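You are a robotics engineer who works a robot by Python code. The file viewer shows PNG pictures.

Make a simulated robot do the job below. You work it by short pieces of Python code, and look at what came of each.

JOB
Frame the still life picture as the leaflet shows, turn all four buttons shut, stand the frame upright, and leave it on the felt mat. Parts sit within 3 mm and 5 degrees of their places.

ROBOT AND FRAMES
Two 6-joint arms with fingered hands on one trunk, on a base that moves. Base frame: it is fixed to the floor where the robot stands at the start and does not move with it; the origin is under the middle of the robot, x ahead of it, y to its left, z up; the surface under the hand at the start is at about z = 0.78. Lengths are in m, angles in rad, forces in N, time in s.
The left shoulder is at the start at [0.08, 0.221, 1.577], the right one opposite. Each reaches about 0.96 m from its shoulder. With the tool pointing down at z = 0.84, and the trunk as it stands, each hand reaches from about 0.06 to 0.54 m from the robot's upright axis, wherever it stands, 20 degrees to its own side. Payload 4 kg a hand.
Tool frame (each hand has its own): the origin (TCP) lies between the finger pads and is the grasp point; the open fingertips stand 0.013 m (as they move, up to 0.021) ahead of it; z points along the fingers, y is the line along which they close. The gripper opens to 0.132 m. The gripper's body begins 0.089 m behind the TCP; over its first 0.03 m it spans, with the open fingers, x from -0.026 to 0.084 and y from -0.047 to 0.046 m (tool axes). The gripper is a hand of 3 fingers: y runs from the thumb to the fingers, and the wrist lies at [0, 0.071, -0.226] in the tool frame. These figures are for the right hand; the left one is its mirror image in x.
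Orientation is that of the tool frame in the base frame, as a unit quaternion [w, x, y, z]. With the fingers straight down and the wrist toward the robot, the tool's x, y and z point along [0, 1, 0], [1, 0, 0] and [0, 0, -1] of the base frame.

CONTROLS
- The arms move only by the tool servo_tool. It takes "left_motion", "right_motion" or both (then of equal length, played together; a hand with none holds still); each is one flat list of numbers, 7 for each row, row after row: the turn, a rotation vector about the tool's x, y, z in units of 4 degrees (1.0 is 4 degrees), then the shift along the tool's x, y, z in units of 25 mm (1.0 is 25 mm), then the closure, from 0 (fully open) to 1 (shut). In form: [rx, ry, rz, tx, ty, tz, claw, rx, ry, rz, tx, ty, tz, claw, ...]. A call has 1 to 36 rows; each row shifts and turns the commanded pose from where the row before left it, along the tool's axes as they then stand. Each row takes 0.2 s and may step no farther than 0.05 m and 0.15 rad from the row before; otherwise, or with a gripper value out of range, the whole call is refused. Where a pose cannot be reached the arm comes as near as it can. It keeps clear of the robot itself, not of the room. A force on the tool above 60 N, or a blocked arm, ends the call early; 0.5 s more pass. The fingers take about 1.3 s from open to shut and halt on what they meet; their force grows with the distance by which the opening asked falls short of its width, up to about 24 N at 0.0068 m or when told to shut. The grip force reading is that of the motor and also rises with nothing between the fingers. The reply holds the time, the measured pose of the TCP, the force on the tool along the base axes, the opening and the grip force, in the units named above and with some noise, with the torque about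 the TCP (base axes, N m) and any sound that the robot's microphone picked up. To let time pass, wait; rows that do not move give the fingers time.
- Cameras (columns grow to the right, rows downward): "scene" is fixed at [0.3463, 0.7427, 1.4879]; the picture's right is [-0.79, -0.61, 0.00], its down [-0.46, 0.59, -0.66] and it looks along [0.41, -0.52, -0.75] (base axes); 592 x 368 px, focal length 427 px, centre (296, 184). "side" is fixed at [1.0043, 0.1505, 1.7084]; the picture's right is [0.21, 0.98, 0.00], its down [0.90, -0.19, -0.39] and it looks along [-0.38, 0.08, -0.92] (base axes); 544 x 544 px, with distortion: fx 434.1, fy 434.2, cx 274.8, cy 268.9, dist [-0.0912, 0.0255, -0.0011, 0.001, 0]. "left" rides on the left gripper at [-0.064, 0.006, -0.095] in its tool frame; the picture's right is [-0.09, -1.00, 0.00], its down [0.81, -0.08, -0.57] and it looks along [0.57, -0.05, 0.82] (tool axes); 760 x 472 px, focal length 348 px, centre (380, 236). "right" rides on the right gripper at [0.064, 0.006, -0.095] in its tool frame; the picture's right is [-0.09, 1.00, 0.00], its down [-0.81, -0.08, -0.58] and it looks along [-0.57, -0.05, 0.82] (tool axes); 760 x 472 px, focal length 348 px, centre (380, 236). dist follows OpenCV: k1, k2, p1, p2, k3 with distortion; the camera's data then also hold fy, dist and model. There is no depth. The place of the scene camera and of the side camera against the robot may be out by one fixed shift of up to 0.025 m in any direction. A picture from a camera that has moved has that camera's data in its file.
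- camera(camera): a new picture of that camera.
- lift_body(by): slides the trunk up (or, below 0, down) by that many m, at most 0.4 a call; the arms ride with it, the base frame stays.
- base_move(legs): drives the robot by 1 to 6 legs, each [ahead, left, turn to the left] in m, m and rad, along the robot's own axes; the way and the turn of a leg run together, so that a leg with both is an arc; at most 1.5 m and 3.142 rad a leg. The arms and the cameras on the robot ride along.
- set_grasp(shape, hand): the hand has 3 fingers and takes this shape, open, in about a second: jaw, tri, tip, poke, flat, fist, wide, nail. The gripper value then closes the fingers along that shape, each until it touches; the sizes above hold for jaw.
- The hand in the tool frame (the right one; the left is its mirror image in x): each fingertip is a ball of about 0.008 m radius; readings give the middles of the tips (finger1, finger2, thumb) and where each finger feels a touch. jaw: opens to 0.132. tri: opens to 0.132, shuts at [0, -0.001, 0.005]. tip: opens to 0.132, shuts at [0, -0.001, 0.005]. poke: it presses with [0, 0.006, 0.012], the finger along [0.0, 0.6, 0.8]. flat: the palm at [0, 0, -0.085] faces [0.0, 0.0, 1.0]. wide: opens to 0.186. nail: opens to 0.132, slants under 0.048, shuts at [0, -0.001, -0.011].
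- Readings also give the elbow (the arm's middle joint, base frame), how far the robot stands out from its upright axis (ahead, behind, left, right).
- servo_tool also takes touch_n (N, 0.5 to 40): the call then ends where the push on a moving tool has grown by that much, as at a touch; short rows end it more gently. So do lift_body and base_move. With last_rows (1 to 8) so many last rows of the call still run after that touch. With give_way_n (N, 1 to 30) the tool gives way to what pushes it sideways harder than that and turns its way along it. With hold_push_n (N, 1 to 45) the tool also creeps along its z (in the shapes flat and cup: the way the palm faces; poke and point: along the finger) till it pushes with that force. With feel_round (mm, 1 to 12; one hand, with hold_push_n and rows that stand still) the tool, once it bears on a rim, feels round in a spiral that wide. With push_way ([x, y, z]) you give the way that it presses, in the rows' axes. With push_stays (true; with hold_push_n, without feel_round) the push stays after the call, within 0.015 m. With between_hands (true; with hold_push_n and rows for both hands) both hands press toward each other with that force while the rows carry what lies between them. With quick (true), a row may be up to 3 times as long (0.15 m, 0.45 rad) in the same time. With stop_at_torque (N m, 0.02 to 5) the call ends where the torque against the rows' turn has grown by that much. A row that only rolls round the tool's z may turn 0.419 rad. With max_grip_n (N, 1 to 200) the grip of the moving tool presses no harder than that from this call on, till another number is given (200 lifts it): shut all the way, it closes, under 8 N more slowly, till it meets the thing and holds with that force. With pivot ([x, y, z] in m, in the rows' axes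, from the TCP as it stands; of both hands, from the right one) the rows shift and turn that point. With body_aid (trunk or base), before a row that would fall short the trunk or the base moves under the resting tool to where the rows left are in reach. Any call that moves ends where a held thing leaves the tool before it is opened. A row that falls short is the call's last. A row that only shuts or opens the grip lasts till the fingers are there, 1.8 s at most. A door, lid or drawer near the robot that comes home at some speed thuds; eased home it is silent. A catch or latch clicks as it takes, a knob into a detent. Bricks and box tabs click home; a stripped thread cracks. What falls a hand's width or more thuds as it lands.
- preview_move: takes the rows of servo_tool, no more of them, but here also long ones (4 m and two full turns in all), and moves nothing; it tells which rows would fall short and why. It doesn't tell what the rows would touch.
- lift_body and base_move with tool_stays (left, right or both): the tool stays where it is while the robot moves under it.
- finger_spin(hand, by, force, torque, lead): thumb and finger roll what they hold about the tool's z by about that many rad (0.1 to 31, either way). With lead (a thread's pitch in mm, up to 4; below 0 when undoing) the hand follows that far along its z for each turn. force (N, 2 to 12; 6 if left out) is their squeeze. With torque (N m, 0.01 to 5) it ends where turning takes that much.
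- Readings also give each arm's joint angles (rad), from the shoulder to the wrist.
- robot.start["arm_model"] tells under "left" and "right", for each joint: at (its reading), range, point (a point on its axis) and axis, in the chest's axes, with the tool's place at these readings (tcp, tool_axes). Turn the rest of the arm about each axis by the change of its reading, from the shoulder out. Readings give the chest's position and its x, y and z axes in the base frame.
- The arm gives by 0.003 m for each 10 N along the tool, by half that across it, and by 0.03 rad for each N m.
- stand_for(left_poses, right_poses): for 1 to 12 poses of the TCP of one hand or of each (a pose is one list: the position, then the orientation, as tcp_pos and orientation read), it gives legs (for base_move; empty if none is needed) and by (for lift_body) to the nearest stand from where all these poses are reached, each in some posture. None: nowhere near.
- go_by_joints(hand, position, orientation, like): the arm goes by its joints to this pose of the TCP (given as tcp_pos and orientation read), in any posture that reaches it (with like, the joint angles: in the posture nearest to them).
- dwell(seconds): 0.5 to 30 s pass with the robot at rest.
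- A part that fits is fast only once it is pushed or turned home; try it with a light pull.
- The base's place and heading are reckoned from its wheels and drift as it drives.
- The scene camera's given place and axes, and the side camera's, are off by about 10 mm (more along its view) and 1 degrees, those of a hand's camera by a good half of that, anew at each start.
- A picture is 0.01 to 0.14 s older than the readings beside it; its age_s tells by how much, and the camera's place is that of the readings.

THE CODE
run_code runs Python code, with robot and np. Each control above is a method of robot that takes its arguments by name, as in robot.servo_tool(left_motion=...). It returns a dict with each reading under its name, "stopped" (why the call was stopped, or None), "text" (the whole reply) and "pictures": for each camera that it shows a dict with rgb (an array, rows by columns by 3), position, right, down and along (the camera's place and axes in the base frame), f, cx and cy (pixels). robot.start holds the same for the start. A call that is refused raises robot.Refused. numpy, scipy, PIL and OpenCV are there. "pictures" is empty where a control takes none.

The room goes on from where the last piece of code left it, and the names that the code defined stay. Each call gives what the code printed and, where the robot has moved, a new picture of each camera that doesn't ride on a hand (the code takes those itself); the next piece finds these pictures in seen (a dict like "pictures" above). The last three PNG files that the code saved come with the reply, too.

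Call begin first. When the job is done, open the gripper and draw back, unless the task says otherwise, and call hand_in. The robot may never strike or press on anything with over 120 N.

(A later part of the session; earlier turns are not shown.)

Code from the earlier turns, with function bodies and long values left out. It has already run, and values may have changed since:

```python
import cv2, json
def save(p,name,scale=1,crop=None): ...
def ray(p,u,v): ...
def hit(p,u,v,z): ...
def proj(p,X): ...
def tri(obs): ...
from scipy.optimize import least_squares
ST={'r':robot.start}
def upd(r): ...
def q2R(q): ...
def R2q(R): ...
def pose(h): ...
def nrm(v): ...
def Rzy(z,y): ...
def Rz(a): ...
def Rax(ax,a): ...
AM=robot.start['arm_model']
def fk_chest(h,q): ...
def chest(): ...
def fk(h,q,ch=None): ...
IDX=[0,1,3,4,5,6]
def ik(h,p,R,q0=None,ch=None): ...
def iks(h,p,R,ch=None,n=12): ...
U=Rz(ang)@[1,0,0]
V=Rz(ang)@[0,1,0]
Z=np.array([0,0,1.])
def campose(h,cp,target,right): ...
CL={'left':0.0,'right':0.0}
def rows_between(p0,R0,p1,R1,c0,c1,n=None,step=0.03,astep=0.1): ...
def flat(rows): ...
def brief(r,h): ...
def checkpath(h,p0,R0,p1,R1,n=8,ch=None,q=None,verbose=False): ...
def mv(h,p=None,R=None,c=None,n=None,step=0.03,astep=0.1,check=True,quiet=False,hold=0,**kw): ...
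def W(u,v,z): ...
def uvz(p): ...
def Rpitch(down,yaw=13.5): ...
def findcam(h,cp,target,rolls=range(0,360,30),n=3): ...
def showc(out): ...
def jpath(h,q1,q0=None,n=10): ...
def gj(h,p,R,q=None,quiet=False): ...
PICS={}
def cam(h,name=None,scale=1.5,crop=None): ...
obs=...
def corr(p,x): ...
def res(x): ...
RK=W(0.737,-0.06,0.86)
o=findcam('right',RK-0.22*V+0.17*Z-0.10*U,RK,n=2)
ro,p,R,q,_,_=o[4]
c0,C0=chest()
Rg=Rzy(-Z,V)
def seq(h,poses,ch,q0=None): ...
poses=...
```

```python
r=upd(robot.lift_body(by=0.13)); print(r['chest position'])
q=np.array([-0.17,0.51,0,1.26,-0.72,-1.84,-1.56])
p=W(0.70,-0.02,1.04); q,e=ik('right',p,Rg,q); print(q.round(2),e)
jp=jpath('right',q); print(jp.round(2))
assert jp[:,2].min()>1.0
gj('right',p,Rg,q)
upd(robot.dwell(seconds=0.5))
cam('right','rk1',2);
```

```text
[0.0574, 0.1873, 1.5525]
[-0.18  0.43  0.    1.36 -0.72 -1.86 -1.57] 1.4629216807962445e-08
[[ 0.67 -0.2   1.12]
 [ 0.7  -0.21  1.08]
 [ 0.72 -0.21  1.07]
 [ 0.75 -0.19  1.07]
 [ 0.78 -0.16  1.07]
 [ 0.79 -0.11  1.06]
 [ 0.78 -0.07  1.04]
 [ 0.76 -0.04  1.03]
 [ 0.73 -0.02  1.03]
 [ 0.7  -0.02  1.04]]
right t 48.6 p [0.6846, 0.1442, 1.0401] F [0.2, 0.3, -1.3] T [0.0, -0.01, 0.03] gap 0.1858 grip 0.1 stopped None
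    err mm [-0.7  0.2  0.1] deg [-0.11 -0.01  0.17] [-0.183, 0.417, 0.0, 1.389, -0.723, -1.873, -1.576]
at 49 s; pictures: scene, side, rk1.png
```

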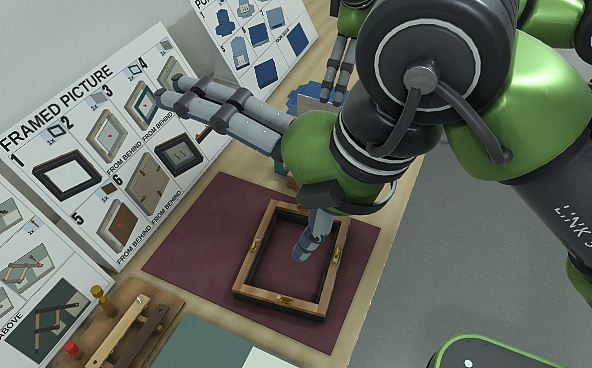

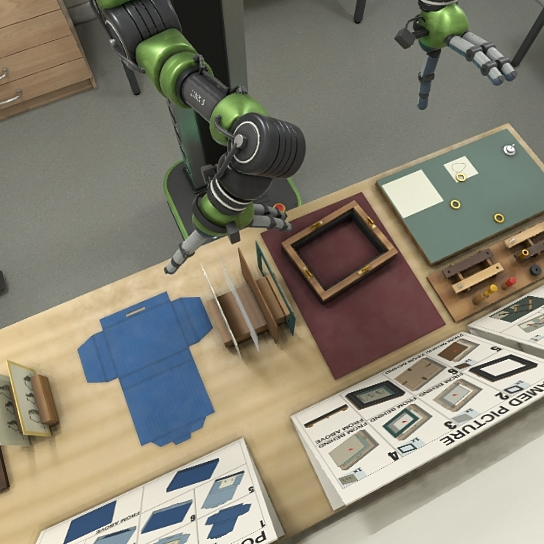

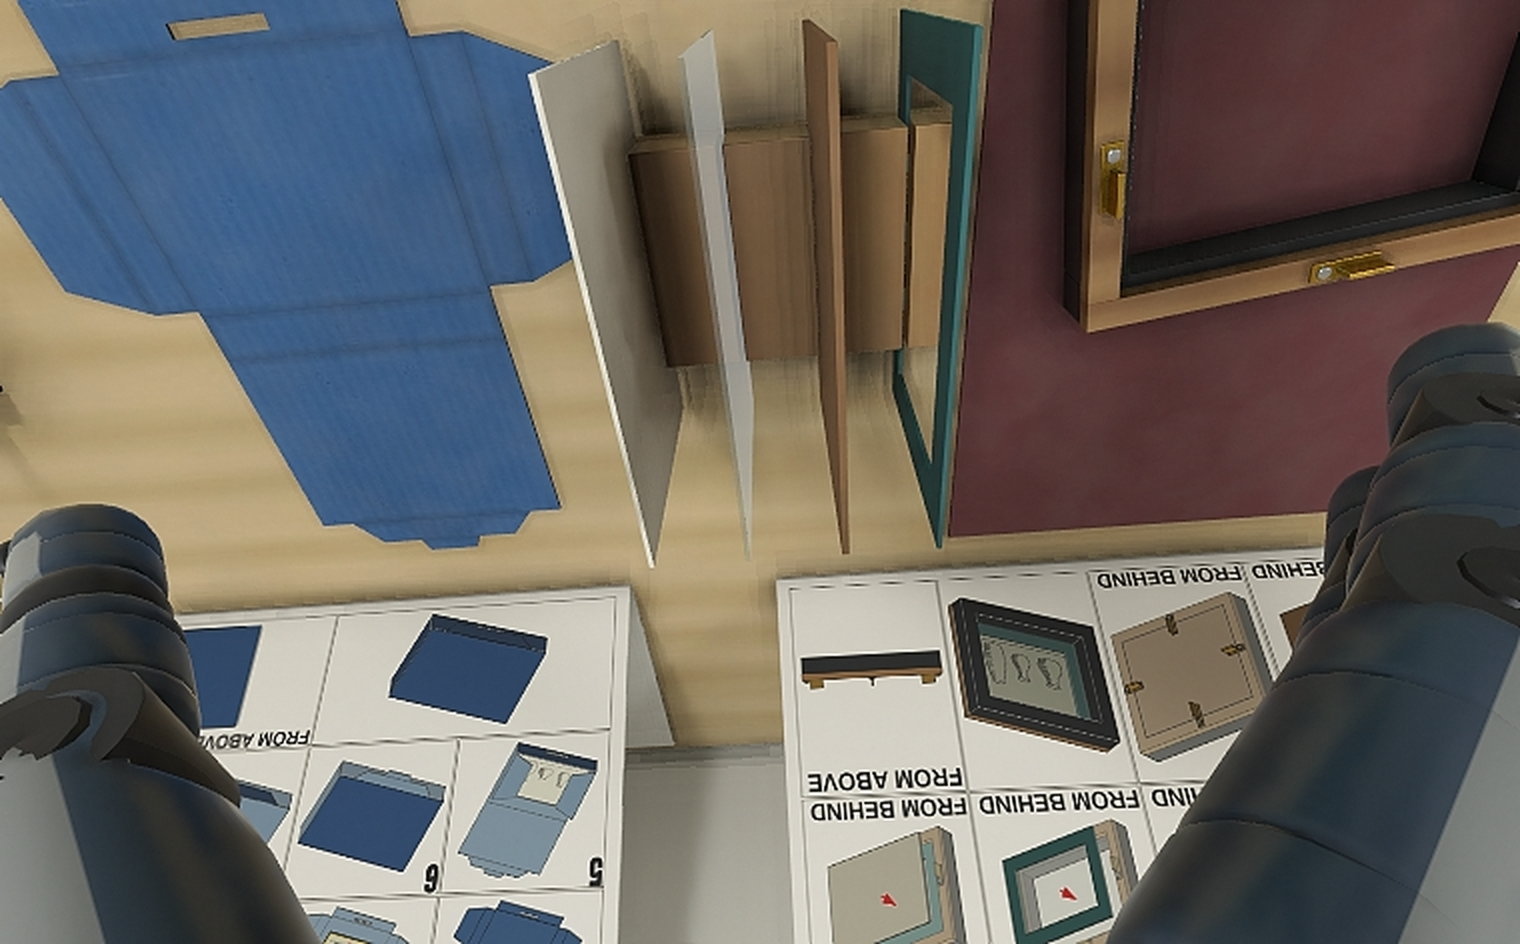

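```python
RC=W(0.735,0.0,0.88)
vs=[(W(0.62,0.09,1.12),RC,V),(W(0.66,-0.11,1.12),RC,V),(W(0.70,0.03,1.13),RC+0.02*U,Rz(20)@V),(W(0.60,0.17,1.08),W(0.70,0.17,0.81),V),(W(0.64,0.2,1.07),W(0.69,0.22,0.81),Rz(35)@V)]
q=None;p0,R0=pose('right'); ok=True
for cp,tg,rt in vs:
    p,R=campose('right',cp,tg,rt)
    w,mx,q=checkpath('right',p0,R0,p,R,q=q); p0,R0=p,R
    print(uvz(p).round(3),uvz(R[:,2]).round(2),round(w,4),round(mx,2),q.round(2))
```

```text
[0.665 0.054 1.021] [-0.18 -0.26 -0.95] 0.0142 0.09 [-0.4   0.59  0.    0.94 -0.88 -2.01 -1.39]
[ 0.689 -0.064  1.019] [-0.32  0.33 -0.89] 0.004 0.11 [ 0.05  0.54  0.    1.13 -0.34 -1.77 -2.02]
[0.722 0.016 1.018] [-0.36 -0.29 -0.89] 0.0 0.22 [-0.31  0.86  0.    0.43 -0.87 -1.68 -1.72]
[0.637 0.171 0.972] [-0.25 -0.   -0.97] 0.0 0.08 [-0.51  0.64  0.    0.8  -0.54 -1.91 -1.3 ]
[0.659 0.208 0.957] [-0.31 -0.26 -0.92] 0.0114 0.22 [-0.62  0.91  0.    0.21 -0.73 -1.48 -1.57]
at 49 s; pictures: none, as the robot has not moved
```

```python
Rt=Rax(V,-15)@Rg
print(uvz(Rt[:,2]))
vs=[(W(0.675,0.05,1.02),Rt),(W(0.69,-0.08,1.02),Rax(U,12)@Rt),(W(0.70,0.03,1.01),Rz(20)@Rg),(W(0.645,0.19,0.975),Rz(-10)@Rg),(W(0.66,0.21,0.96),Rz(25)@Rg)]
q=None;p0,R0=pose('right'); ok=True
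for p,R in vs:
    w,mx,q=checkpath('right',p0,R0,p,R,q=q); p0,R0=p,R
    print(uvz(p).round(3),uvz(R[:,2]).round(2),round(w,4),round(mx,2),q.round(2)); ok&=w<0.002
if ok:
    ims=[]
    for i,(p,R) in enumerate(vs):
        mv('right',p,R,hold=3,quiet=True)
        PICS[f'rv{i}']=cam('right'); ims.append(PICS[f'rv{i}']['rgb'])
    ims.append(PICS['rk1']['rgb'])
    save(np.vstack([np.hstack(ims[0:2]),np.hstack(ims[2:4]),np.hstack(ims[4:6])]),'a.png')
```

```text
[ 2.58819045e-01 -6.73293771e-18 -9.65925826e-01]
[0.675 0.05  1.02 ] [ 0.26 -0.   -0.97] 0.0 0.04 [-0.36  0.25  0.    1.55 -0.76 -1.79 -1.28]
[ 0.69 -0.08  1.02] [ 0.26  0.2  -0.94] 0.0 0.05 [ 0.02  0.21  0.    1.63 -0.49 -1.61 -1.54]
[0.7  0.03 1.01] [ 0.  0. -1.] 0.0 0.05 [-0.28  0.38  0.    1.35 -0.7  -1.66 -1.72]
[0.645 0.19  0.975] [ 0.  0. -1.] 0.0 0.11 [-0.56  0.56  0.    0.96 -0.54 -1.99 -0.93]
[0.66 0.21 0.96] [ 0.  0. -1.] 0.0 0.06 [-0.61  0.52  0.    0.99 -0.69 -1.64 -1.39]
at 59 s; pictures: scene, side, a.png
```

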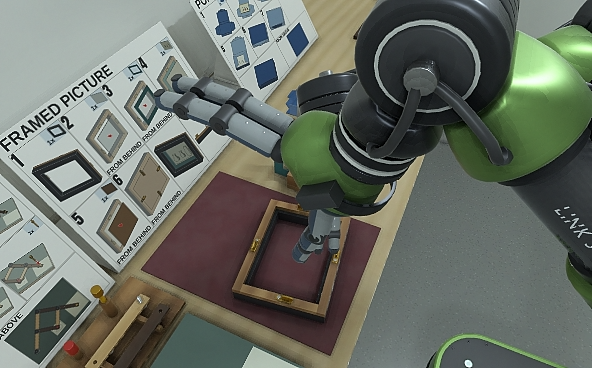

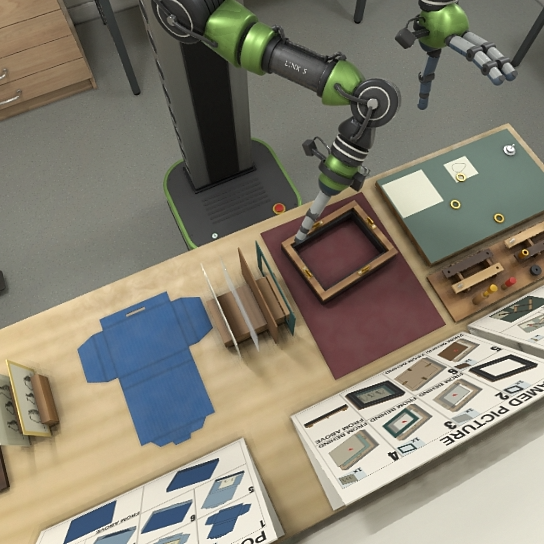

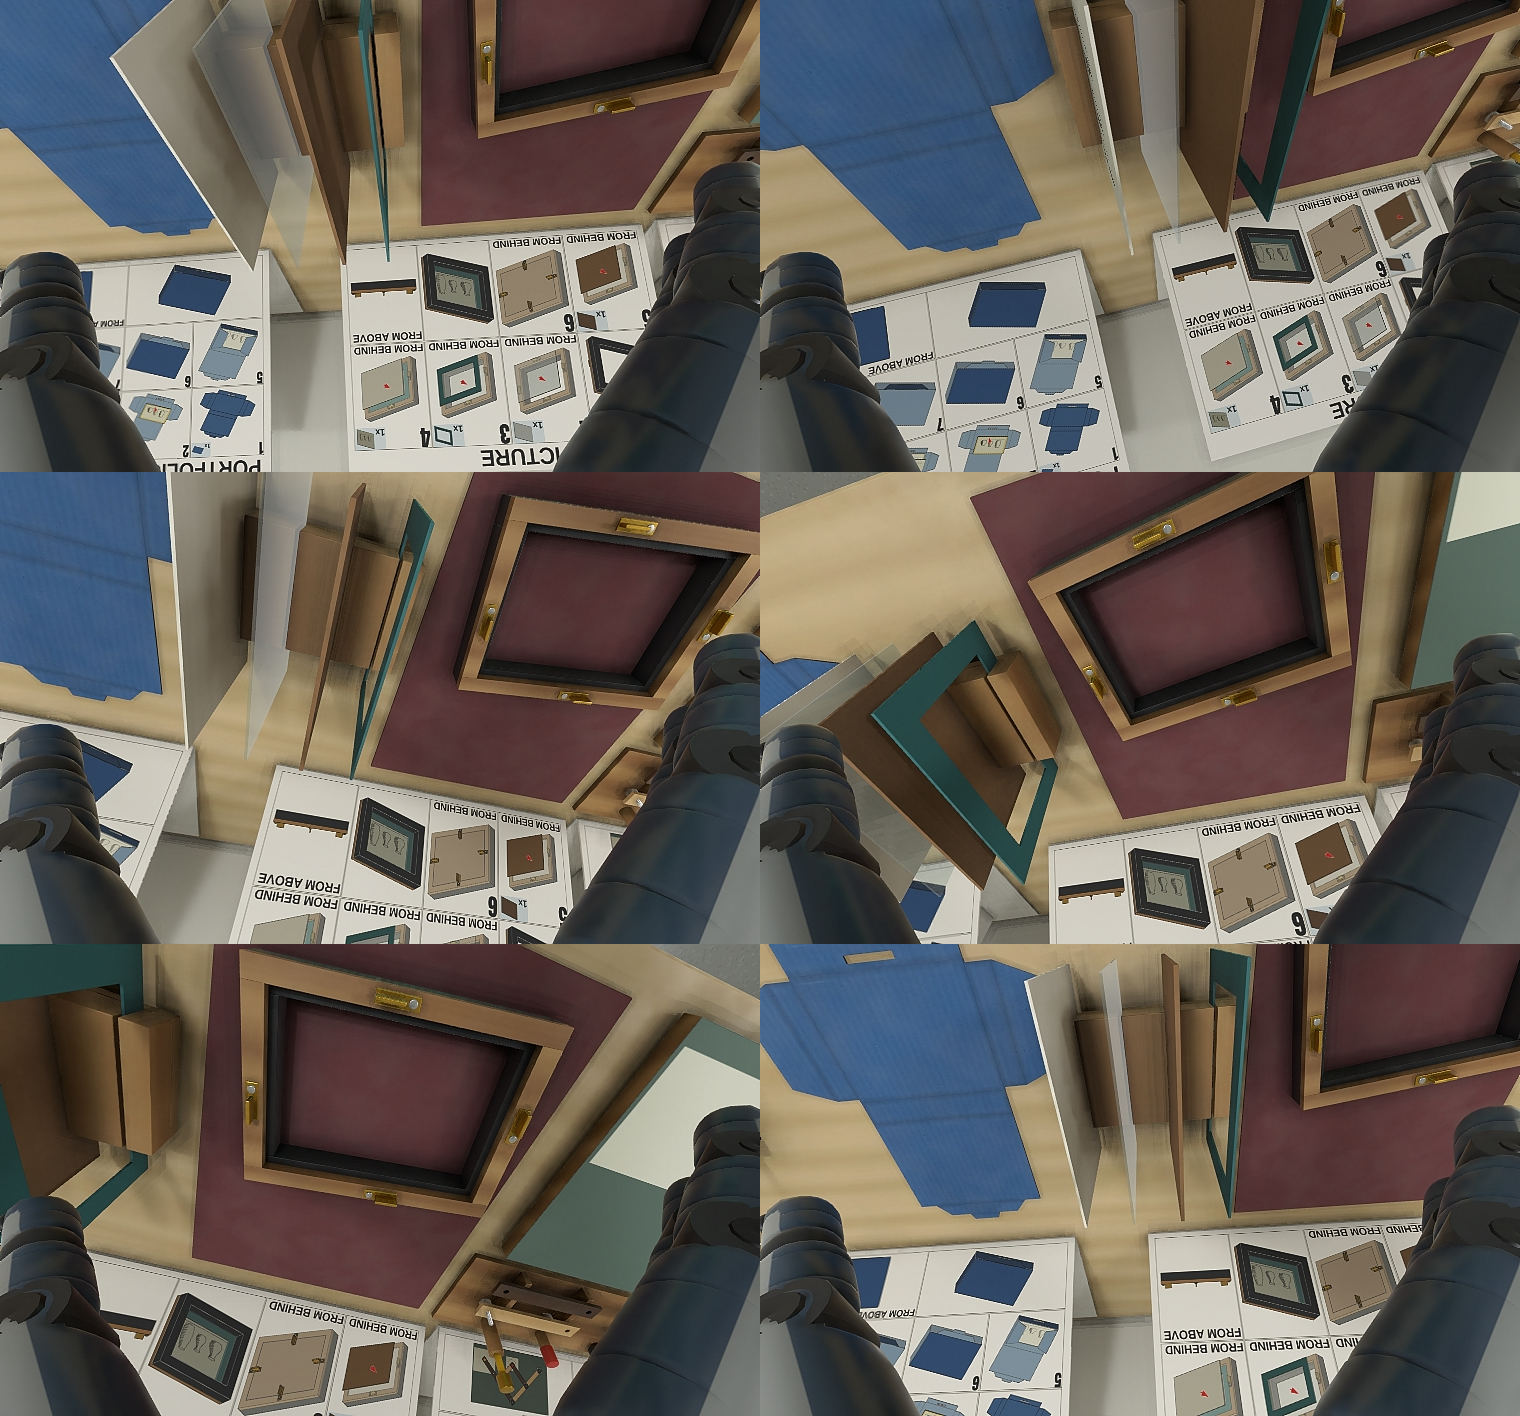

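```python
obs.update({
'rv0':dict(picN=(111,58),picF=(252,269),glN=(192,48),glF=(298,266),bkF=(344,264),tlF=(388,261),FR=(477,137),mFR=(421,225),mFL=(634,209)),
'rv1':dict(picF=(372,254),glF=(419,244),bkF=(467,232),tlF=(509,222)),
'rv2':dict(picF=(187,276),glF=(247,287),bkF=(303,297),tlF=(352,306),FR=(459,215),NR=(508,23),mFR=(372,293),mFL=(561,331)),
'rv3':dict(NR=(269,110),FR=(362,269),FL=(591,193),mNR=(210,24),mFR=(363,347),mFL=(585,308),tlN=(112,242),tlF=(264,410),bkN=(59,253),bkF=(223,417)),
'rv4':dict(NR=(240,5),NL=(574,84),FR=(244,235),FL=(490,272),mNL=(632,53),mFR=(192,313),mFL=(419,364)),
'rk1':dict(picN=(265.5,37.5),picF=(326,283.5),glN=(341,28.5),glF=(374.5,279.5),bkN=(415.5,20.5),bkF=(423,276.5),tlN=(488.5,13),tlF=(470,273.5),FR=(543.5,166),mFR=(475,268),picNb=(308,20.5),picFb=(341,203)),
'rk0':dict(picF=(269,177),picN=(415,339),bkF=(269,235),bkN=(385,378),tlF=(269,257.5),tlN=(375,389),glN=(399,360),mNR=(498.5,374),picFb=(378,138),picNb=(512,252))})
names=sorted({k for o in obs.values() for k in o}); vn=list(obs)
X0=np.array([tri([(PICS[v],*o[k]) for v,o in obs.items() if k in o])[0] for k in names])
nv=len(vn)
def res(x):
    X=x[12+6*nv:].reshape(-1,3); out=[]; D=x[12:12+6*nv].reshape(-1,6)
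    for i,(v,o) in enumerate(obs.items()):
        m=x[:6] if PICS[v]['hand']=='left' else x[6:12]
        p=corr(PICS[v],m+D[i])
        for k,uv in o.items(): out+=list((proj(p,X[names.index(k)])[0]-uv)/0.5)
    sg=np.r_[[0.005]*3,[0.01]*3]
    return np.r_[out,x[:6]/sg,x[6:12]/sg,(D/np.r_[[0.0007]*3,[0.002]*3]).ravel()]
s=least_squares(res,np.r_[np.zeros(12+6*nv),X0.ravel()])
no=2*sum(len(o) for o in obs.values())
print('rms px',0.5*np.sqrt(np.mean(s.fun[:no]**2)),0.5*np.abs(s.fun[:no]).max())
for j in (0,6): print((s.x[j:j+3]*1000).round(1),np.degrees(s.x[j+3:j+6]).round(2))
D=s.x[12:12+6*nv].reshape(-1,6)
for v,d in zip(vn,D): print(v,(d[:3]*1000).round(1),np.degrees(d[3:]).round(2))
XX=dict(zip(names,s.x[12+6*nv:].reshape(-1,3)))
for k in names: print(k,uvz(XX[k]).round(4))
for a,b in (('FL','FR'),('NL','NR'),('FL','NL'),('FR','NR'),('picN','picF'),('glN','glF'),('bkN','bkF'),('tlN','tlF'),('picN','picNb'),('picF','picFb')): print(a,b,np.linalg.norm(XX[a]-XX[b]).round(4))
MC={'left':s.x[:6].copy(),'right':s.x[6:12].copy()}
```

```text
rms px 0.6791297211802279 5.873030696526314
[0.2 1.1 1.6] [ 0.34  0.53 -0.03]
[ 6.  -1.  -4.6] [-0.13 -0.19  0.07]
fv0 [ 0.2 -0.2 -0.1] [ 0.08 -0.13  0.01]
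fv1 [ 0.3  0.1 -0.1] [-0.02  0.15  0.06]
fv2 [-0.8  0.4 -0.9] [-0.13 -0.13 -0.15]
fv3 [ 1.  0. -0.] [0.03 0.11 0.01]
fv4 [-0.5 -0.3  0.1] [-0.01 -0.03  0.14]
fr0 [-0.3 -0.1  0.6] [ 0.04 -0.06 -0.01]
fr1 [0.  0.2 0.7] [ 0.01  0.06 -0.11]
leaf0 [ 0.2 -0.2 -0.1] [0.02 0.05 0.05]
rv0 [ 1.1 -0.4  0. ] [-0.08 -0.1  -0.02]
rv1 [-0.5 -0.4  0.3] [ 0.06 -0.08 -0.06]
rv2 [ 0.4  0.3 -0.3] [0.14 0.01 0.29]
rv3 [ 0.3  0.1 -1.2] [-0.04  0.17 -0.14]
rv4 [-1.2  0.2  0.8] [0.03 0.05 0.07]
rk1 [0.  0.5 0.5] [-0.06 -0.05 -0.03]
rk0 [-0.  -0.2 -0.1] [-0.05 -0.02 -0.11]
FL [0.7601 0.3472 0.8171]
FR [0.7905 0.1386 0.8162]
NL [0.5989 0.3237 0.816 ]
NR [0.6283 0.1148 0.8134]
bkF [0.8288 0.0093 0.9237]
bkN [0.6491 0.0098 0.923 ]
glF [ 0.8307 -0.0315  0.9216]
glN [ 0.649  -0.0307  0.9237]
mFL [0.9498 0.3687 0.7818]
mFR [0.9481 0.0889 0.7826]
mNL [0.5696 0.3686 0.7813]
mNR [0.569  0.0888 0.7797]
picF [ 0.8287 -0.0722  0.9231]
picFb [ 0.8284 -0.0718  0.7922]
picN [ 0.6493 -0.0712  0.9237]
picNb [ 0.6496 -0.0716  0.7902]
tlF [0.8284 0.047  0.9241]
tlN [0.6493 0.0463 0.9248]
FL FR 0.2108
NL NR 0.2111
FL NL 0.163
FR NR 0.1639
picN picF 0.1794
glN glF 0.1818
bkN bkF 0.1797
tlN tlF 0.1791
picN picNb 0.1335
picF picFb 0.1309
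at 59 s; pictures: none, as the robot has not moved
```

```python
lab=[(v,k,a) for v,o in obs.items() for k in o for a in 'uv']
print([(lab[i],round(0.5*s.fun[i],1)) for i in range(no) if abs(s.fun[i])>3])
del obs['rv2']['NR']
s=least_squares(res,s.x,loss='soft_l1',f_scale=2)
no=2*sum(len(o) for o in obs.values())
print('rms px',0.5*np.sqrt(np.mean(s.fun[:no]**2)),0.5*np.abs(s.fun[:no]).max())
for j in (0,6): print((s.x[j:j+3]*1000).round(1),np.degrees(s.x[j+3:j+6]).round(2))
XX=dict(zip(names,s.x[12+6*nv:].reshape(-1,3)))
for k in names: print(k,uvz(XX[k]).round(4))
MC={'left':s.x[:6].copy(),'right':s.x[6:12].copy()}
def cc(p): return corr(p,MC[p['hand']])
FC=np.mean([XX[k] for k in ('FL','FR','NL','NR')],0)
d=XX['FL']+XX['NL']-XX['FR']-XX['NR']; d2=XX['FL']+XX['FR']-XX['NL']-XX['NR']
print(uvz(FC),np.degrees(np.arctan2(d[1],d[0]))-90,np.degrees(np.arctan2(d2[1],d2[0])))
upd(robot.set_grasp(shape='jaw',hand='right'))
def grip(h,c,n=2,**kw):
    CL[h]=c
    return upd(robot.servo_tool(**{h+'_motion':[0,0,0,0,0,0,c]*n},**kw))
FT={}
for c in (0,0.2,0.4,0.6,0.7,0.8,0.85,0.9,1.0):
    r=grip('right',c,3); FT[c]=np.array(r['right_fingertips']); print(c,r['right_finger_gap'],r['right_fingertips'],r['right_grasp_force'])
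```

```text
[(('rv2', 'FR', 'u'), np.float64(-1.7)), (('rv2', 'NR', 'u'), np.float64(2.0)), (('rv3', 'NR', 'u'), np.float64(-1.6)), (('rv4', 'FL', 'u'), np.float64(-5.9)), (('rk0', 'bkN', 'v'), np.float64(-1.6))]
rms px 0.6803448647006369 7.651547558569973
[0.1 0.6 1.6] [0.27 0.59 0.06]
[ 6.  -1.8 -3.9] [-0.31 -0.18 -0.07]
FL [0.7608 0.3467 0.8166]
FR [0.7904 0.1384 0.8164]
NL [0.5992 0.3237 0.8161]
NR [0.6284 0.1161 0.8161]
bkF [0.8285 0.0094 0.924 ]
bkN [0.6493 0.0097 0.9226]
glF [ 0.8306 -0.0312  0.922 ]
glN [ 0.6492 -0.0307  0.9237]
mFL [0.9491 0.3681 0.7825]
mFR [0.9475 0.089  0.7834]
mNL [0.5699 0.3687 0.7812]
mNR [0.5693 0.0892 0.7806]
picF [ 0.8288 -0.0717  0.9234]
picFb [ 0.8283 -0.0714  0.7931]
picN [ 0.6497 -0.0711  0.9236]
picNb [ 0.6502 -0.0716  0.7908]
tlF [0.828  0.047  0.9242]
tlN [0.6494 0.0462 0.9245]
[0.69470353 0.23124068 0.81627137] 21.561453023143585 21.468251707950547
0 0.1311 [[0.0121, 0.0748, 0.0057], [-0.0119, 0.0736, 0.0048], [0.0001, -0.0759, 0.0047]] 0.0
0.2 0.1054 [[0.0124, 0.0595, 0.0049], [-0.0123, 0.0598, 0.0056], [0.0003, -0.0617, 0.0041]] 0.1
0.4 0.0787 [[0.012, 0.0469, 0.0058], [-0.0112, 0.047, 0.0056], [0.0008, -0.0482, 0.0036]] 0.0
0.6 0.0527 [[0.0112, 0.0339, 0.0055], [-0.012, 0.0338, 0.0044], [-0.0003, -0.036, 0.0048]] 0.0
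0.7 0.039 [[0.0116, 0.0281, 0.0053], [-0.0124, 0.0278, 0.0047], [-0.0002, -0.0283, 0.0039]] 0.0
0.8 0.0272 [[0.0122, 0.0215, 0.0049], [-0.0121, 0.0216, 0.0047], [0.0001, -0.0217, 0.0043]] 0.1
0.85 0.0196 [[0.0121, 0.0179, 0.0055], [-0.0117, 0.0179, 0.0052], [-0.0001, -0.0191, 0.0039]] 0.1
0.9 0.0141 [[0.012, 0.014, 0.0051], [-0.0115, 0.0144, 0.0048], [-0.0006, -0.0158, 0.0051]] 0.0
1.0 0.0 [[0.0122, 0.0011, 0.0042], [-0.0121, 0.0008, 0.005], [0.0002, -0.0022, 0.0008]] 23.6
at 71 s; pictures: scene, side
```

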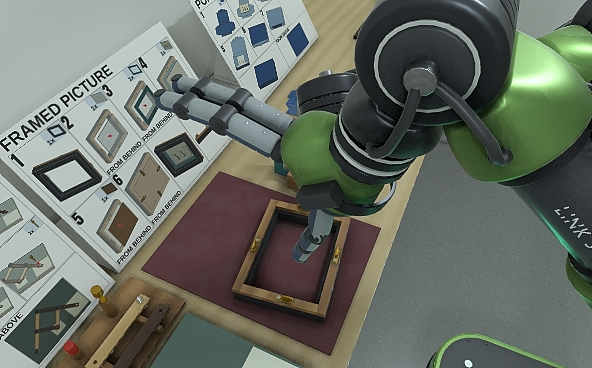

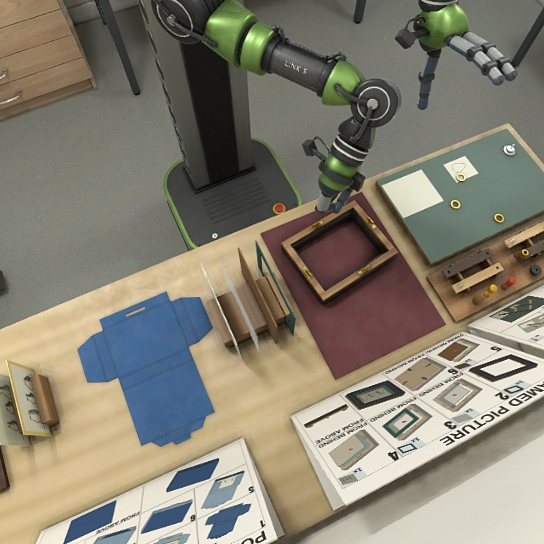

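```python
FYAW=21.5
A=Rz(FYAW)@[1,0,0]; B=Rz(FYAW)@[0,1,0]
def F(a,b,z): return FC+a*A+b*B+z*Z
def abz(p): d=np.array(p)-FC; return np.array([d@A,d@B,d[2]])
grip('right',0.96,3)
mv('right',F(-0.055,-0.0,0.09),Rpitch(15,FYAW))
print(ST['r']['right_joint angles'])
tg=F(-0.07,0,0.06)
o=findcam('left',F(-0.05,0.22,0.16),tg,n=2); showc(o)
```

```text
right t 77.8 p [0.5703, 0.3669, 0.9059] F [-0.6, 0.2, -0.7] T [0.04, -0.02, 0.03] gap 0.0055 grip 0.1 stopped None
    right joints allow a turn about the tool's z of: [0.873, -1.92]
    err mm [-0.1  0.  -0.4] deg [ 0.38  0.05 -0.04]
[-0.74, 0.024, 0.0, 1.222, -0.483, -0.782, 0.881]
120 [0.615 0.337 0.929] z [-0.47 -0.65 -0.6 ] y [-0.55 -0.32  0.77] [ 0.12  0.43  0.    0.93  0.3  -1.41 -2.57] 0.43 2.53
120 [0.615 0.337 0.929] z [-0.47 -0.65 -0.6 ] y [-0.55 -0.32  0.77] [ 0.12  0.43  0.    0.93 -2.84  1.41  0.57] 0.02 3.4
150 [0.616 0.338 0.927] z [-0.26 -0.55 -0.79] y [-0.89 -0.17  0.42] [ 0.12  0.19  0.    1.33  0.4  -1.19 -2.89] 0.11 2.85
150 [0.616 0.338 0.927] z [-0.26 -0.55 -0.79] y [-0.89 -0.17  0.42] [ 0.12  0.19  0.    1.33 -2.74  1.19  0.25] 0.12 3.18
180 [0.617 0.339 0.926] z [ 0.02 -0.51 -0.86] y [-1.    0.03 -0.05] [ 0.16  0.    0.    1.5  -2.42  0.9  -0.3 ] 0.44 2.89
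210 [0.619 0.339 0.925] z [ 0.31 -0.52 -0.79] y [-0.84  0.24 -0.49] [ 0.24 -0.09  0.    1.46  1.35 -0.85  1.94] 1.06 1.98
210 [0.619 0.339 0.925] z [ 0.31 -0.52 -0.79] y [-0.84  0.24 -0.49] [ 0.24 -0.09  0.    1.46 -1.79  0.85 -1.2 ] 1.06 2.84
240 [0.621 0.339 0.925] z [ 0.53 -0.6  -0.6 ] y [-0.45  0.4  -0.8 ] [ 0.34 -0.04  0.    1.2   1.79 -1.22  1.17] 0.79 1.78
240 [0.621 0.339 0.925] z [ 0.53 -0.6  -0.6 ] y [-0.45  0.4  -0.8 ] [ 0.34 -0.04  0.    1.2  -1.35  1.22 -1.97] 0.79 3.2
270 [0.623 0.339 0.927] z [ 0.61 -0.71 -0.34] y [ 0.05  0.46 -0.88] [ 0.41  0.21  0.    0.64  1.84 -1.73  0.52] 0.27 1.83
270 [0.623 0.339 0.927] z [ 0.61 -0.71 -0.34] y [ 0.05  0.46 -0.88] [ 0.41  0.21  0.    0.64 -1.3   1.73 -2.62] 0.27 3.72
at 78 s; pictures: scene, side
```

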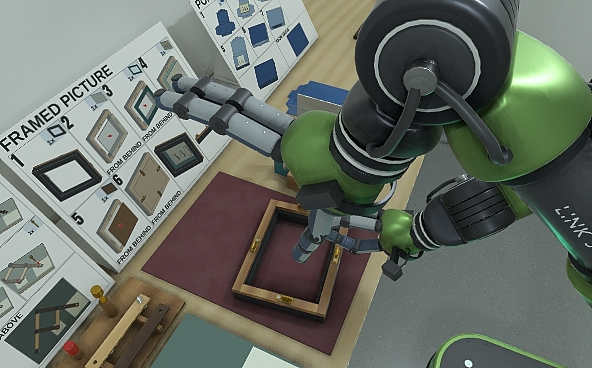

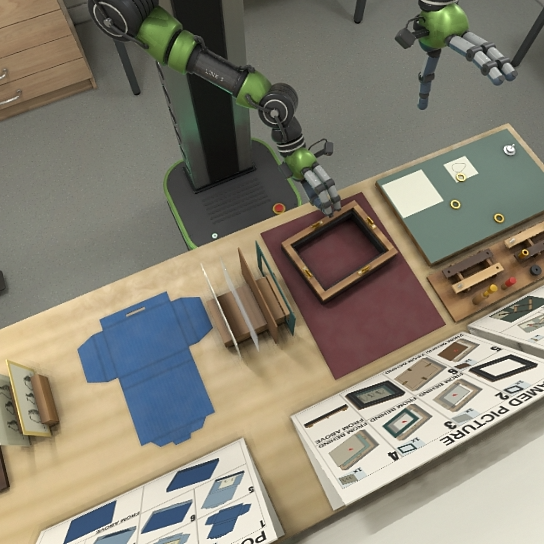

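```python
o=findcam('left',F(-0.05,0.25,0.15),F(-0.06,0,0.06),rolls=(210,),n=2); showc(o)
ro,p,R,q,_,_=o[0]
print(jpath('left',q).round(2))
gj('left',p,R,q)
upd(robot.dwell(seconds=0.5))
pp=cam('left','prof0',2)
```

```text
210 [0.621 0.366 0.923] z [ 0.34 -0.57 -0.75] y [-0.84  0.16 -0.51] [ 0.34 -0.07  0.    1.39  1.45 -0.91  1.9 ] 1.08 1.94
210 [0.621 0.366 0.923] z [ 0.34 -0.57 -0.75] y [-0.84  0.16 -0.51] [ 0.34 -0.07  0.    1.39 -1.69  0.91 -1.24] 1.08 2.89
[[0.68 0.4  1.18]
 [0.69 0.4  1.15]
 [0.69 0.41 1.12]
 [0.69 0.41 1.09]
 [0.69 0.41 1.05]
 [0.68 0.4  1.02]
 [0.66 0.4  0.98]
 [0.65 0.39 0.96]
 [0.63 0.37 0.94]
 [0.62 0.37 0.92]]
left t 81.3 p [0.5179, 0.5005, 0.9224] F [-0.9, 0.8, -0.1] T [-0.02, -0.04, -0.01] gap 0.1825 grip 0.1 stopped None
    err mm [-0.1 -0.1 -0.9] deg [-0.09  0.13 -0.04] [0.344, -0.084, 0.0, 1.412, 1.445, -0.915, 1.906]
at 82 s; pictures: scene, side, prof0.png
```

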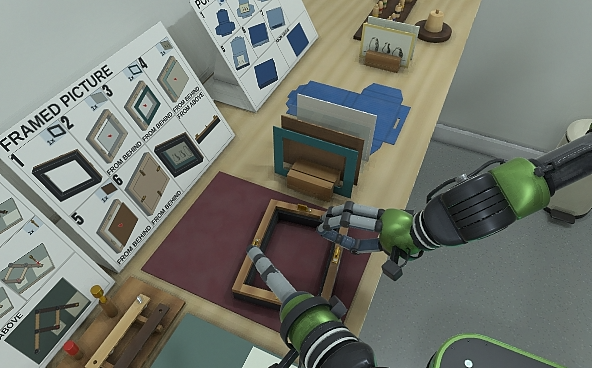

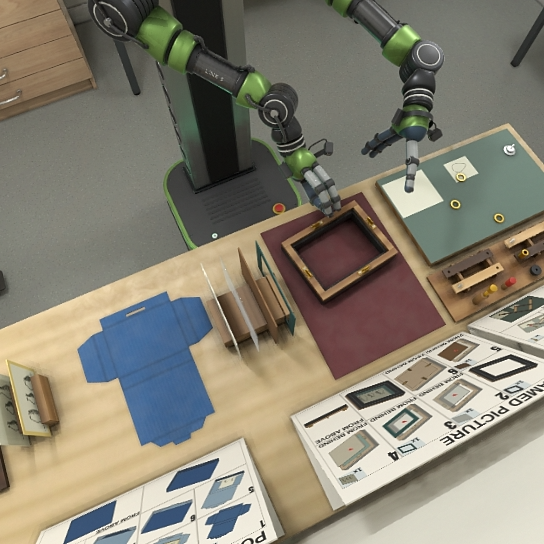

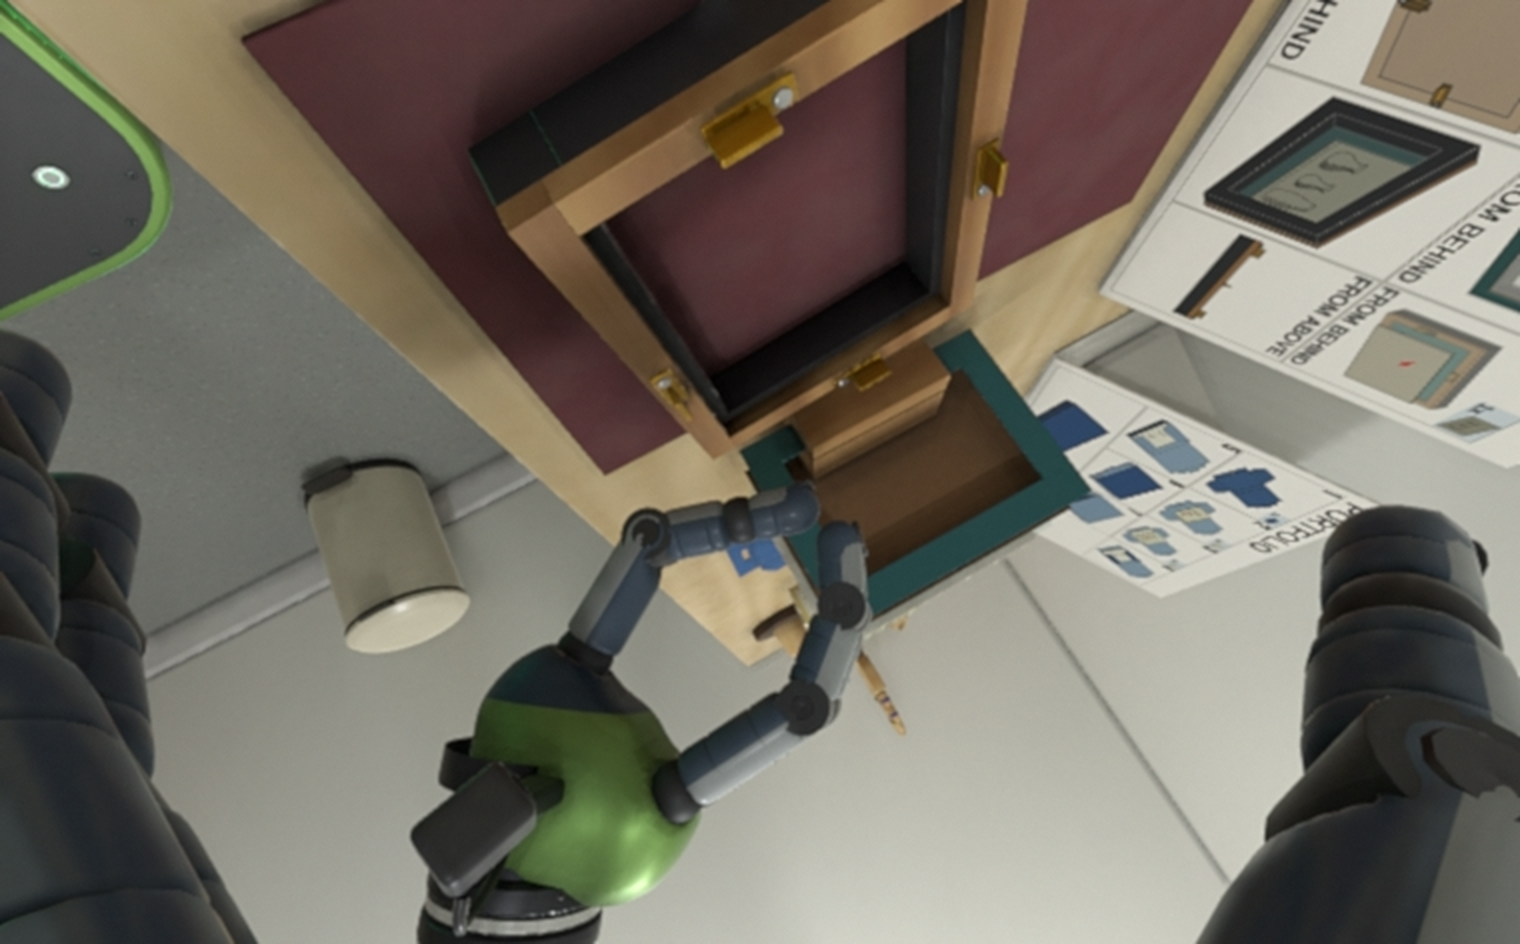

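```python
def rect(p,o,ex,ey,xr,yr,res=0.0004,grid=0.01,raw=False):
    xs=np.arange(xr[0],xr[1],res); ys=np.arange(yr[1],yr[0],-res)
    X,Y=np.meshgrid(xs,ys); Pts=o+X.reshape(-1,1)*ex+Y.reshape(-1,1)*ey
    uv=proj(p,Pts).astype(np.float32).reshape(len(ys),len(xs),2)
    im=cv2.remap(np.ascontiguousarray(p['rgb']),uv[...,0],uv[...,1],cv2.INTER_CUBIC)
    if grid:
        ov=im.copy()
        for g in np.arange(np.ceil(xr[0]/grid),xr[1]/grid):
            x=int(round((g*grid-xr[0])/res)); cv2.line(ov,(x,0),(x,len(ys)),(255,255,0) if g==0 else (255,255,255),1); 
            if g%2==0: cv2.putText(im,str(int(round(g*grid*1000))),(x+1,10),0,0.35,(255,255,0),1); cv2.putText(ov,str(int(round(g*grid*1000))),(x+1,10),0,0.35,(255,255,0),1)
        for g in np.arange(np.ceil(yr[0]/grid),yr[1]/grid):
            y=int(round((yr[1]-g*grid)/res)); cv2.line(ov,(0,y),(len(xs),y),(255,255,0) if g==0 else (255,255,255),1)
            if g%2==0: cv2.putText(im,str(int(round(g*grid*1000))),(1,y-1),0,0.35,(255,255,0),1); cv2.putText(ov,str(int(round(g*grid*1000))),(1,y-1),0,0.35,(255,255,0),1)
        im=cv2.addWeighted(im,0.7,ov,0.3,0)
    return im
ims=[]
for c in (0.96,0.7,0.4):
    grip('right',c,4); pp=cam('left'); p,R=pose('right')
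    ims.append(rect(cc(pp),p,R[:,2],R[:,1],(-0.16,0.03),(-0.09,0.09)))
save(np.hstack(ims),'a.png')
```

```text
at 86 s; pictures: scene, side, a.png
```

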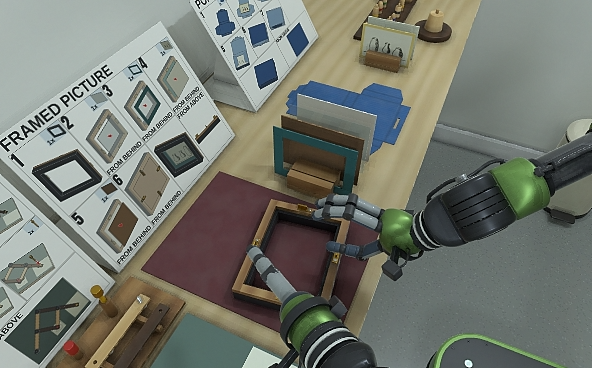

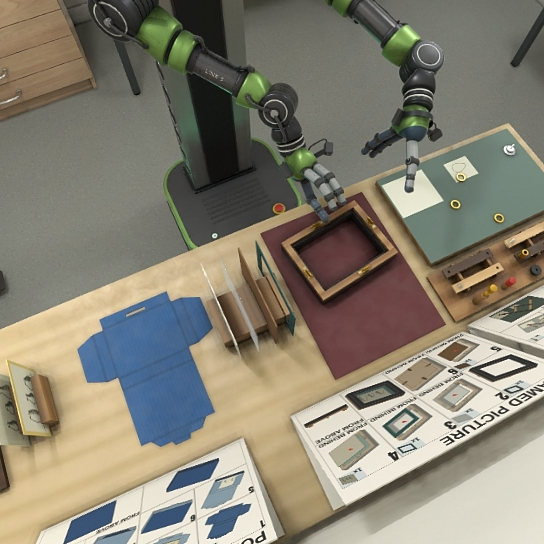

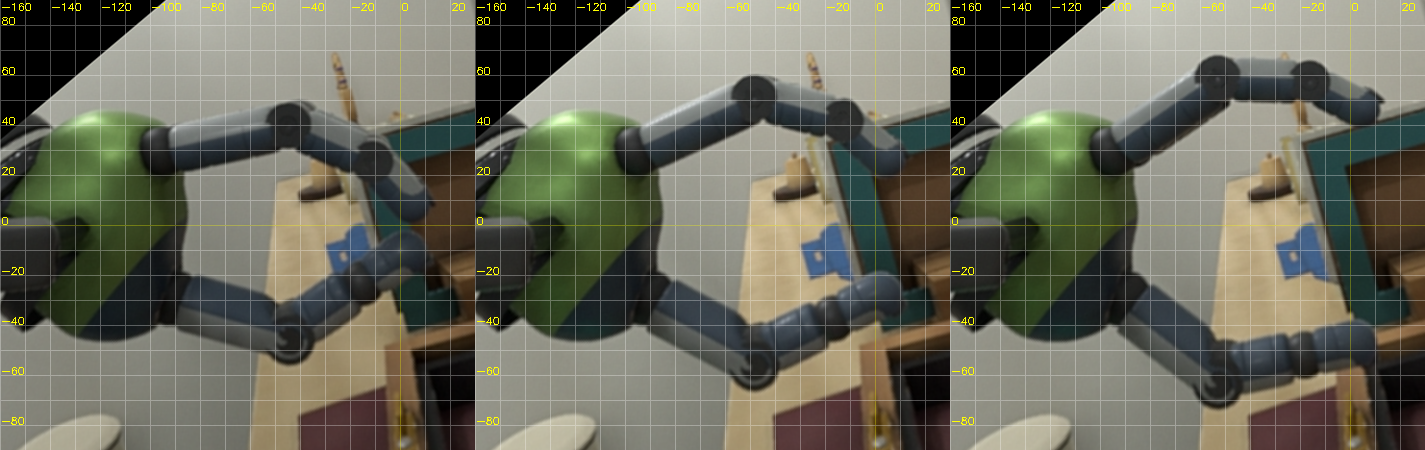

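```python
for cp in (F(0.06,0.02,0.25),F(0.09,0.05,0.24)):
    o=findcam('left',cp,F(0.03,0,0),n=2)
    for ro,p,R,q,m,d in o:
        _,_,pts=fk('left',q)
        print(ro,abz(p).round(3),'thumb',abz(p-0.1*R[:,1]).round(2),'fing',abz(p+0.1*R[:,1]).round(2),'wrist',abz(pts[5]).round(2),q.round(2),round(m,2),round(d,2))
    print()
```

```text
0 [0.05  0.013 0.136] thumb [ 0.03 -0.08  0.14] fing [0.07 0.11 0.13] wrist [-0.04  0.11  0.33] [-0.12  0.26  0.    1.26  0.82 -1.12  1.22] 0.88 0.69
0 [0.05  0.013 0.136] thumb [ 0.03 -0.08  0.14] fing [0.07 0.11 0.13] wrist [-0.04  0.11  0.33] [-0.12  0.26  0.    1.26 -2.32  1.12 -1.92] 0.54 3.83
30 [0.051 0.011 0.136] thumb [-0.02 -0.06  0.14] fing [0.12 0.08 0.13] wrist [0.02 0.16 0.32] [-0.02  0.42  0.    0.99  0.94 -1.52  0.68] 0.49 1.23
30 [0.051 0.011 0.136] thumb [-0.02 -0.06  0.14] fing [0.12 0.08 0.13] wrist [0.02 0.16 0.32] [-0.02  0.42  0.    0.99 -2.2   1.52 -2.46] 0.49 4.37
270 [0.044 0.015 0.136] thumb [ 0.14 -0.01  0.12] fing [-0.05  0.04  0.15] wrist [-0.02 -0.08  0.34] [-0.45  0.62  0.    0.73  2.46  1.02  0.41] 0.4 1.94
300 [0.047 0.015 0.136] thumb [ 0.12 -0.05  0.13] fing [-0.03  0.08  0.15] wrist [-0.06 -0.02  0.34] [-0.4   0.36  0.    1.16 -0.3  -0.83  2.86] 0.14 1.74
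330 [0.049 0.015 0.136] thumb [ 0.08 -0.08  0.13] fing [0.02 0.11 0.14] wrist [-0.07  0.05  0.34] [-0.28  0.24  0.    1.32  0.35 -0.81  1.96] 1.04 1.09
330 [0.049 0.015 0.136] thumb [ 0.08 -0.08  0.13] fing [0.02 0.11 0.14] wrist [-0.07  0.05  0.34] [-0.28  0.24  0.    1.32 -2.79  0.81 -1.18] 0.07 4.24

180 [0.064 0.031 0.13 ] thumb [ 0.12 -0.05  0.13] fing [0.01 0.11 0.13] wrist [-0.03  0.05  0.35] [-0.25  0.35  0.    1.18  0.22 -0.84  2.35] 0.65 1.23
210 [0.066 0.03  0.13 ] thumb [ 0.08 -0.07  0.14] fing [0.06 0.13 0.12] wrist [-0.02  0.12  0.33] [-0.11  0.31  0.    1.19  0.78 -1.01  1.54] 1.0 0.66
210 [0.066 0.03  0.13 ] thumb [ 0.08 -0.07  0.14] fing [0.06 0.13 0.12] wrist [-0.02  0.12  0.33] [-0.11  0.31  0.    1.19 -2.36  1.01 -1.6 ] 0.5 3.81
240 [0.067 0.028 0.13 ] thumb [ 0.03 -0.06  0.15] fing [0.11 0.12 0.11] wrist [0.02 0.17 0.31] [ 0.02  0.43  0.    0.94  1.05 -1.37  0.92] 0.63 0.99
240 [0.067 0.028 0.13 ] thumb [ 0.03 -0.06  0.15] fing [0.11 0.12 0.11] wrist [0.02 0.17 0.31] [ 0.02  0.43  0.    0.94 -2.1   1.37 -2.22] 0.63 4.13
at 86 s; pictures: none, as the robot has not moved
```

```python
ro,pO,RO,qO,_,_=[x for x in o if x[0]==210][0]
pPark=F(0.04,0.29,0.19)
mv('left',pose('left')[0]+0.08*Z+0.03*B,quiet=True)
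mv('left',pPark,RO)
mv('right',F(-0.03,-0.03,0.18),Rpitch(50,FYAW),c=0.88,quiet=True)
mv('right',W(0.723,-0.031,0.99),Rg,quiet=True)
mv('right',W(0.723,-0.031,0.945),Rg,hold=3)
mv('right',W(0.723,-0.031,0.945),Rg,hold=3)
pp=cam('right','g0',2)
```

```text
left t 89.8 p [0.5512, 0.6718, 1.0046] F [-0.3, -0.6, 0.2] T [0.02, 0.01, 0.01] gap 0.1825 grip 0.1 stopped None
    left joints allow a turn about the tool's z of: [0.873, -1.396]
    err mm [-1.3  0.3 -1.7] deg [-0.06  0.04 -0.04]
right t 97.0 p [0.7101, 0.1382, 0.9442] F [-0.6, 0.9, -0.1] T [-0.04, -0.01, 0.02] gap 0.0155 grip 0.1 stopped None
    right joints allow a turn about the tool's z of: [1.222, -1.396] | right_mean force: [0.31, 0.09, -0.49]
    err mm [-0.2 -0.4 -0.8] deg [-0.24  0.09  0.17]
right t 97.8 p [0.7106, 0.1386, 0.9443] F [-0.3, 0.9, 0.5] T [0.0, -0.02, 0.02] gap 0.0155 grip 0.0 stopped None
    right joints allow a turn about the tool's z of: [1.222, -1.396] | right_mean force: [-0.09, 0.04, 0.07]
    err mm [ 0.3 -0.  -0.7] deg [ 0.04 -0.34 -0.29]
at 98 s; pictures: scene, side, g0.png
```

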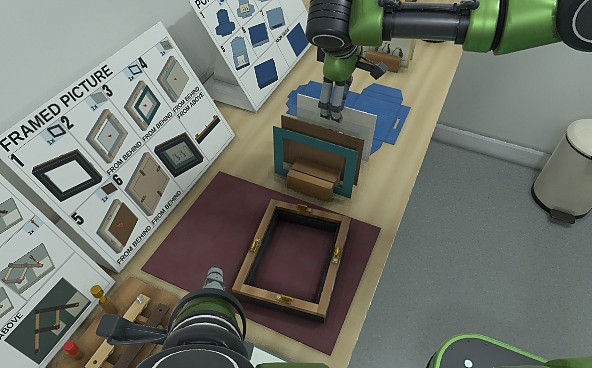

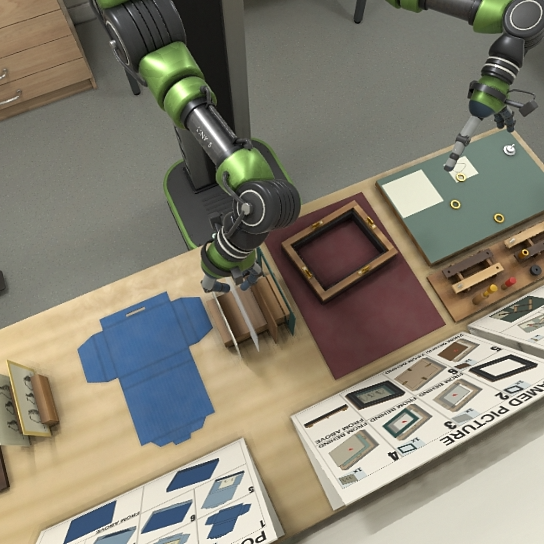

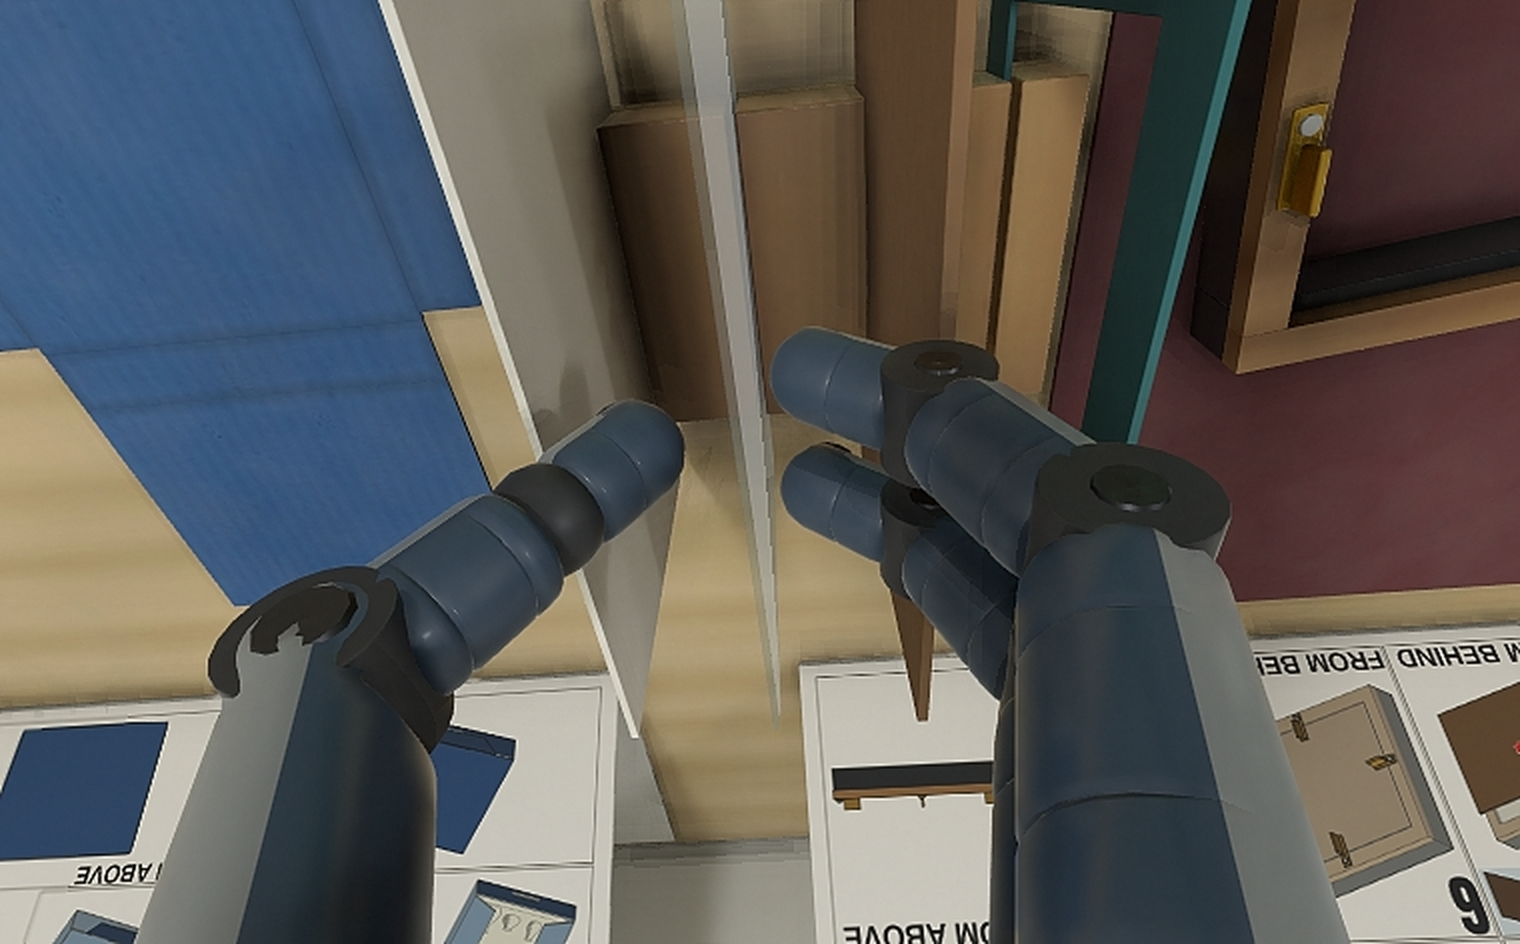

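```python
r=mv('right',W(0.723,-0.031,0.917),Rg,step=0.005,touch_n=3)
if not r['stopped']:
    r=grip('right',0.94,2); r=grip('right',1.0,4); brief(r,'right'); print(r['right_fingertips'])
GP=pose('right'); print(uvz(GP[0]))
pp=cam('right','g1',1.5)
```

```text
right t 99.7 p [0.7093, 0.1403, 0.9177] F [-0.6, -0.1, 0.0] T [0.01, 0.0, 0.0] gap 0.0155 grip 0.2 stopped None
    right joints allow a turn about the tool's z of: [0.698, -1.396]
    err mm [-1.   1.7  0.7] deg [0.21 0.14 0.17]
right t 102.3 p [0.7091, 0.1404, 0.9175] F [-0.2, 0.5, 0.2] T [0.02, 0.04, 0.0] gap 0.0008 grip 23.9 stopped None
    right joints allow a turn about the tool's z of: [0.698, -1.396] | right_mean force: [-0.03, 0.24, 0.1] | right_touch: [[0.0119, 0.0008, 0.0035], [-0.0106, 0.0008, 0.0042], [0.0004, -0.0015, 0.004]]
[[0.012, 0.0067, 0.0036], [-0.0121, 0.0075, 0.0052], [-0.0003, -0.0065, 0.0039]]
[ 0.72228324 -0.02901537  0.9175    ]
at 102 s; pictures: scene, side, g1.png
```

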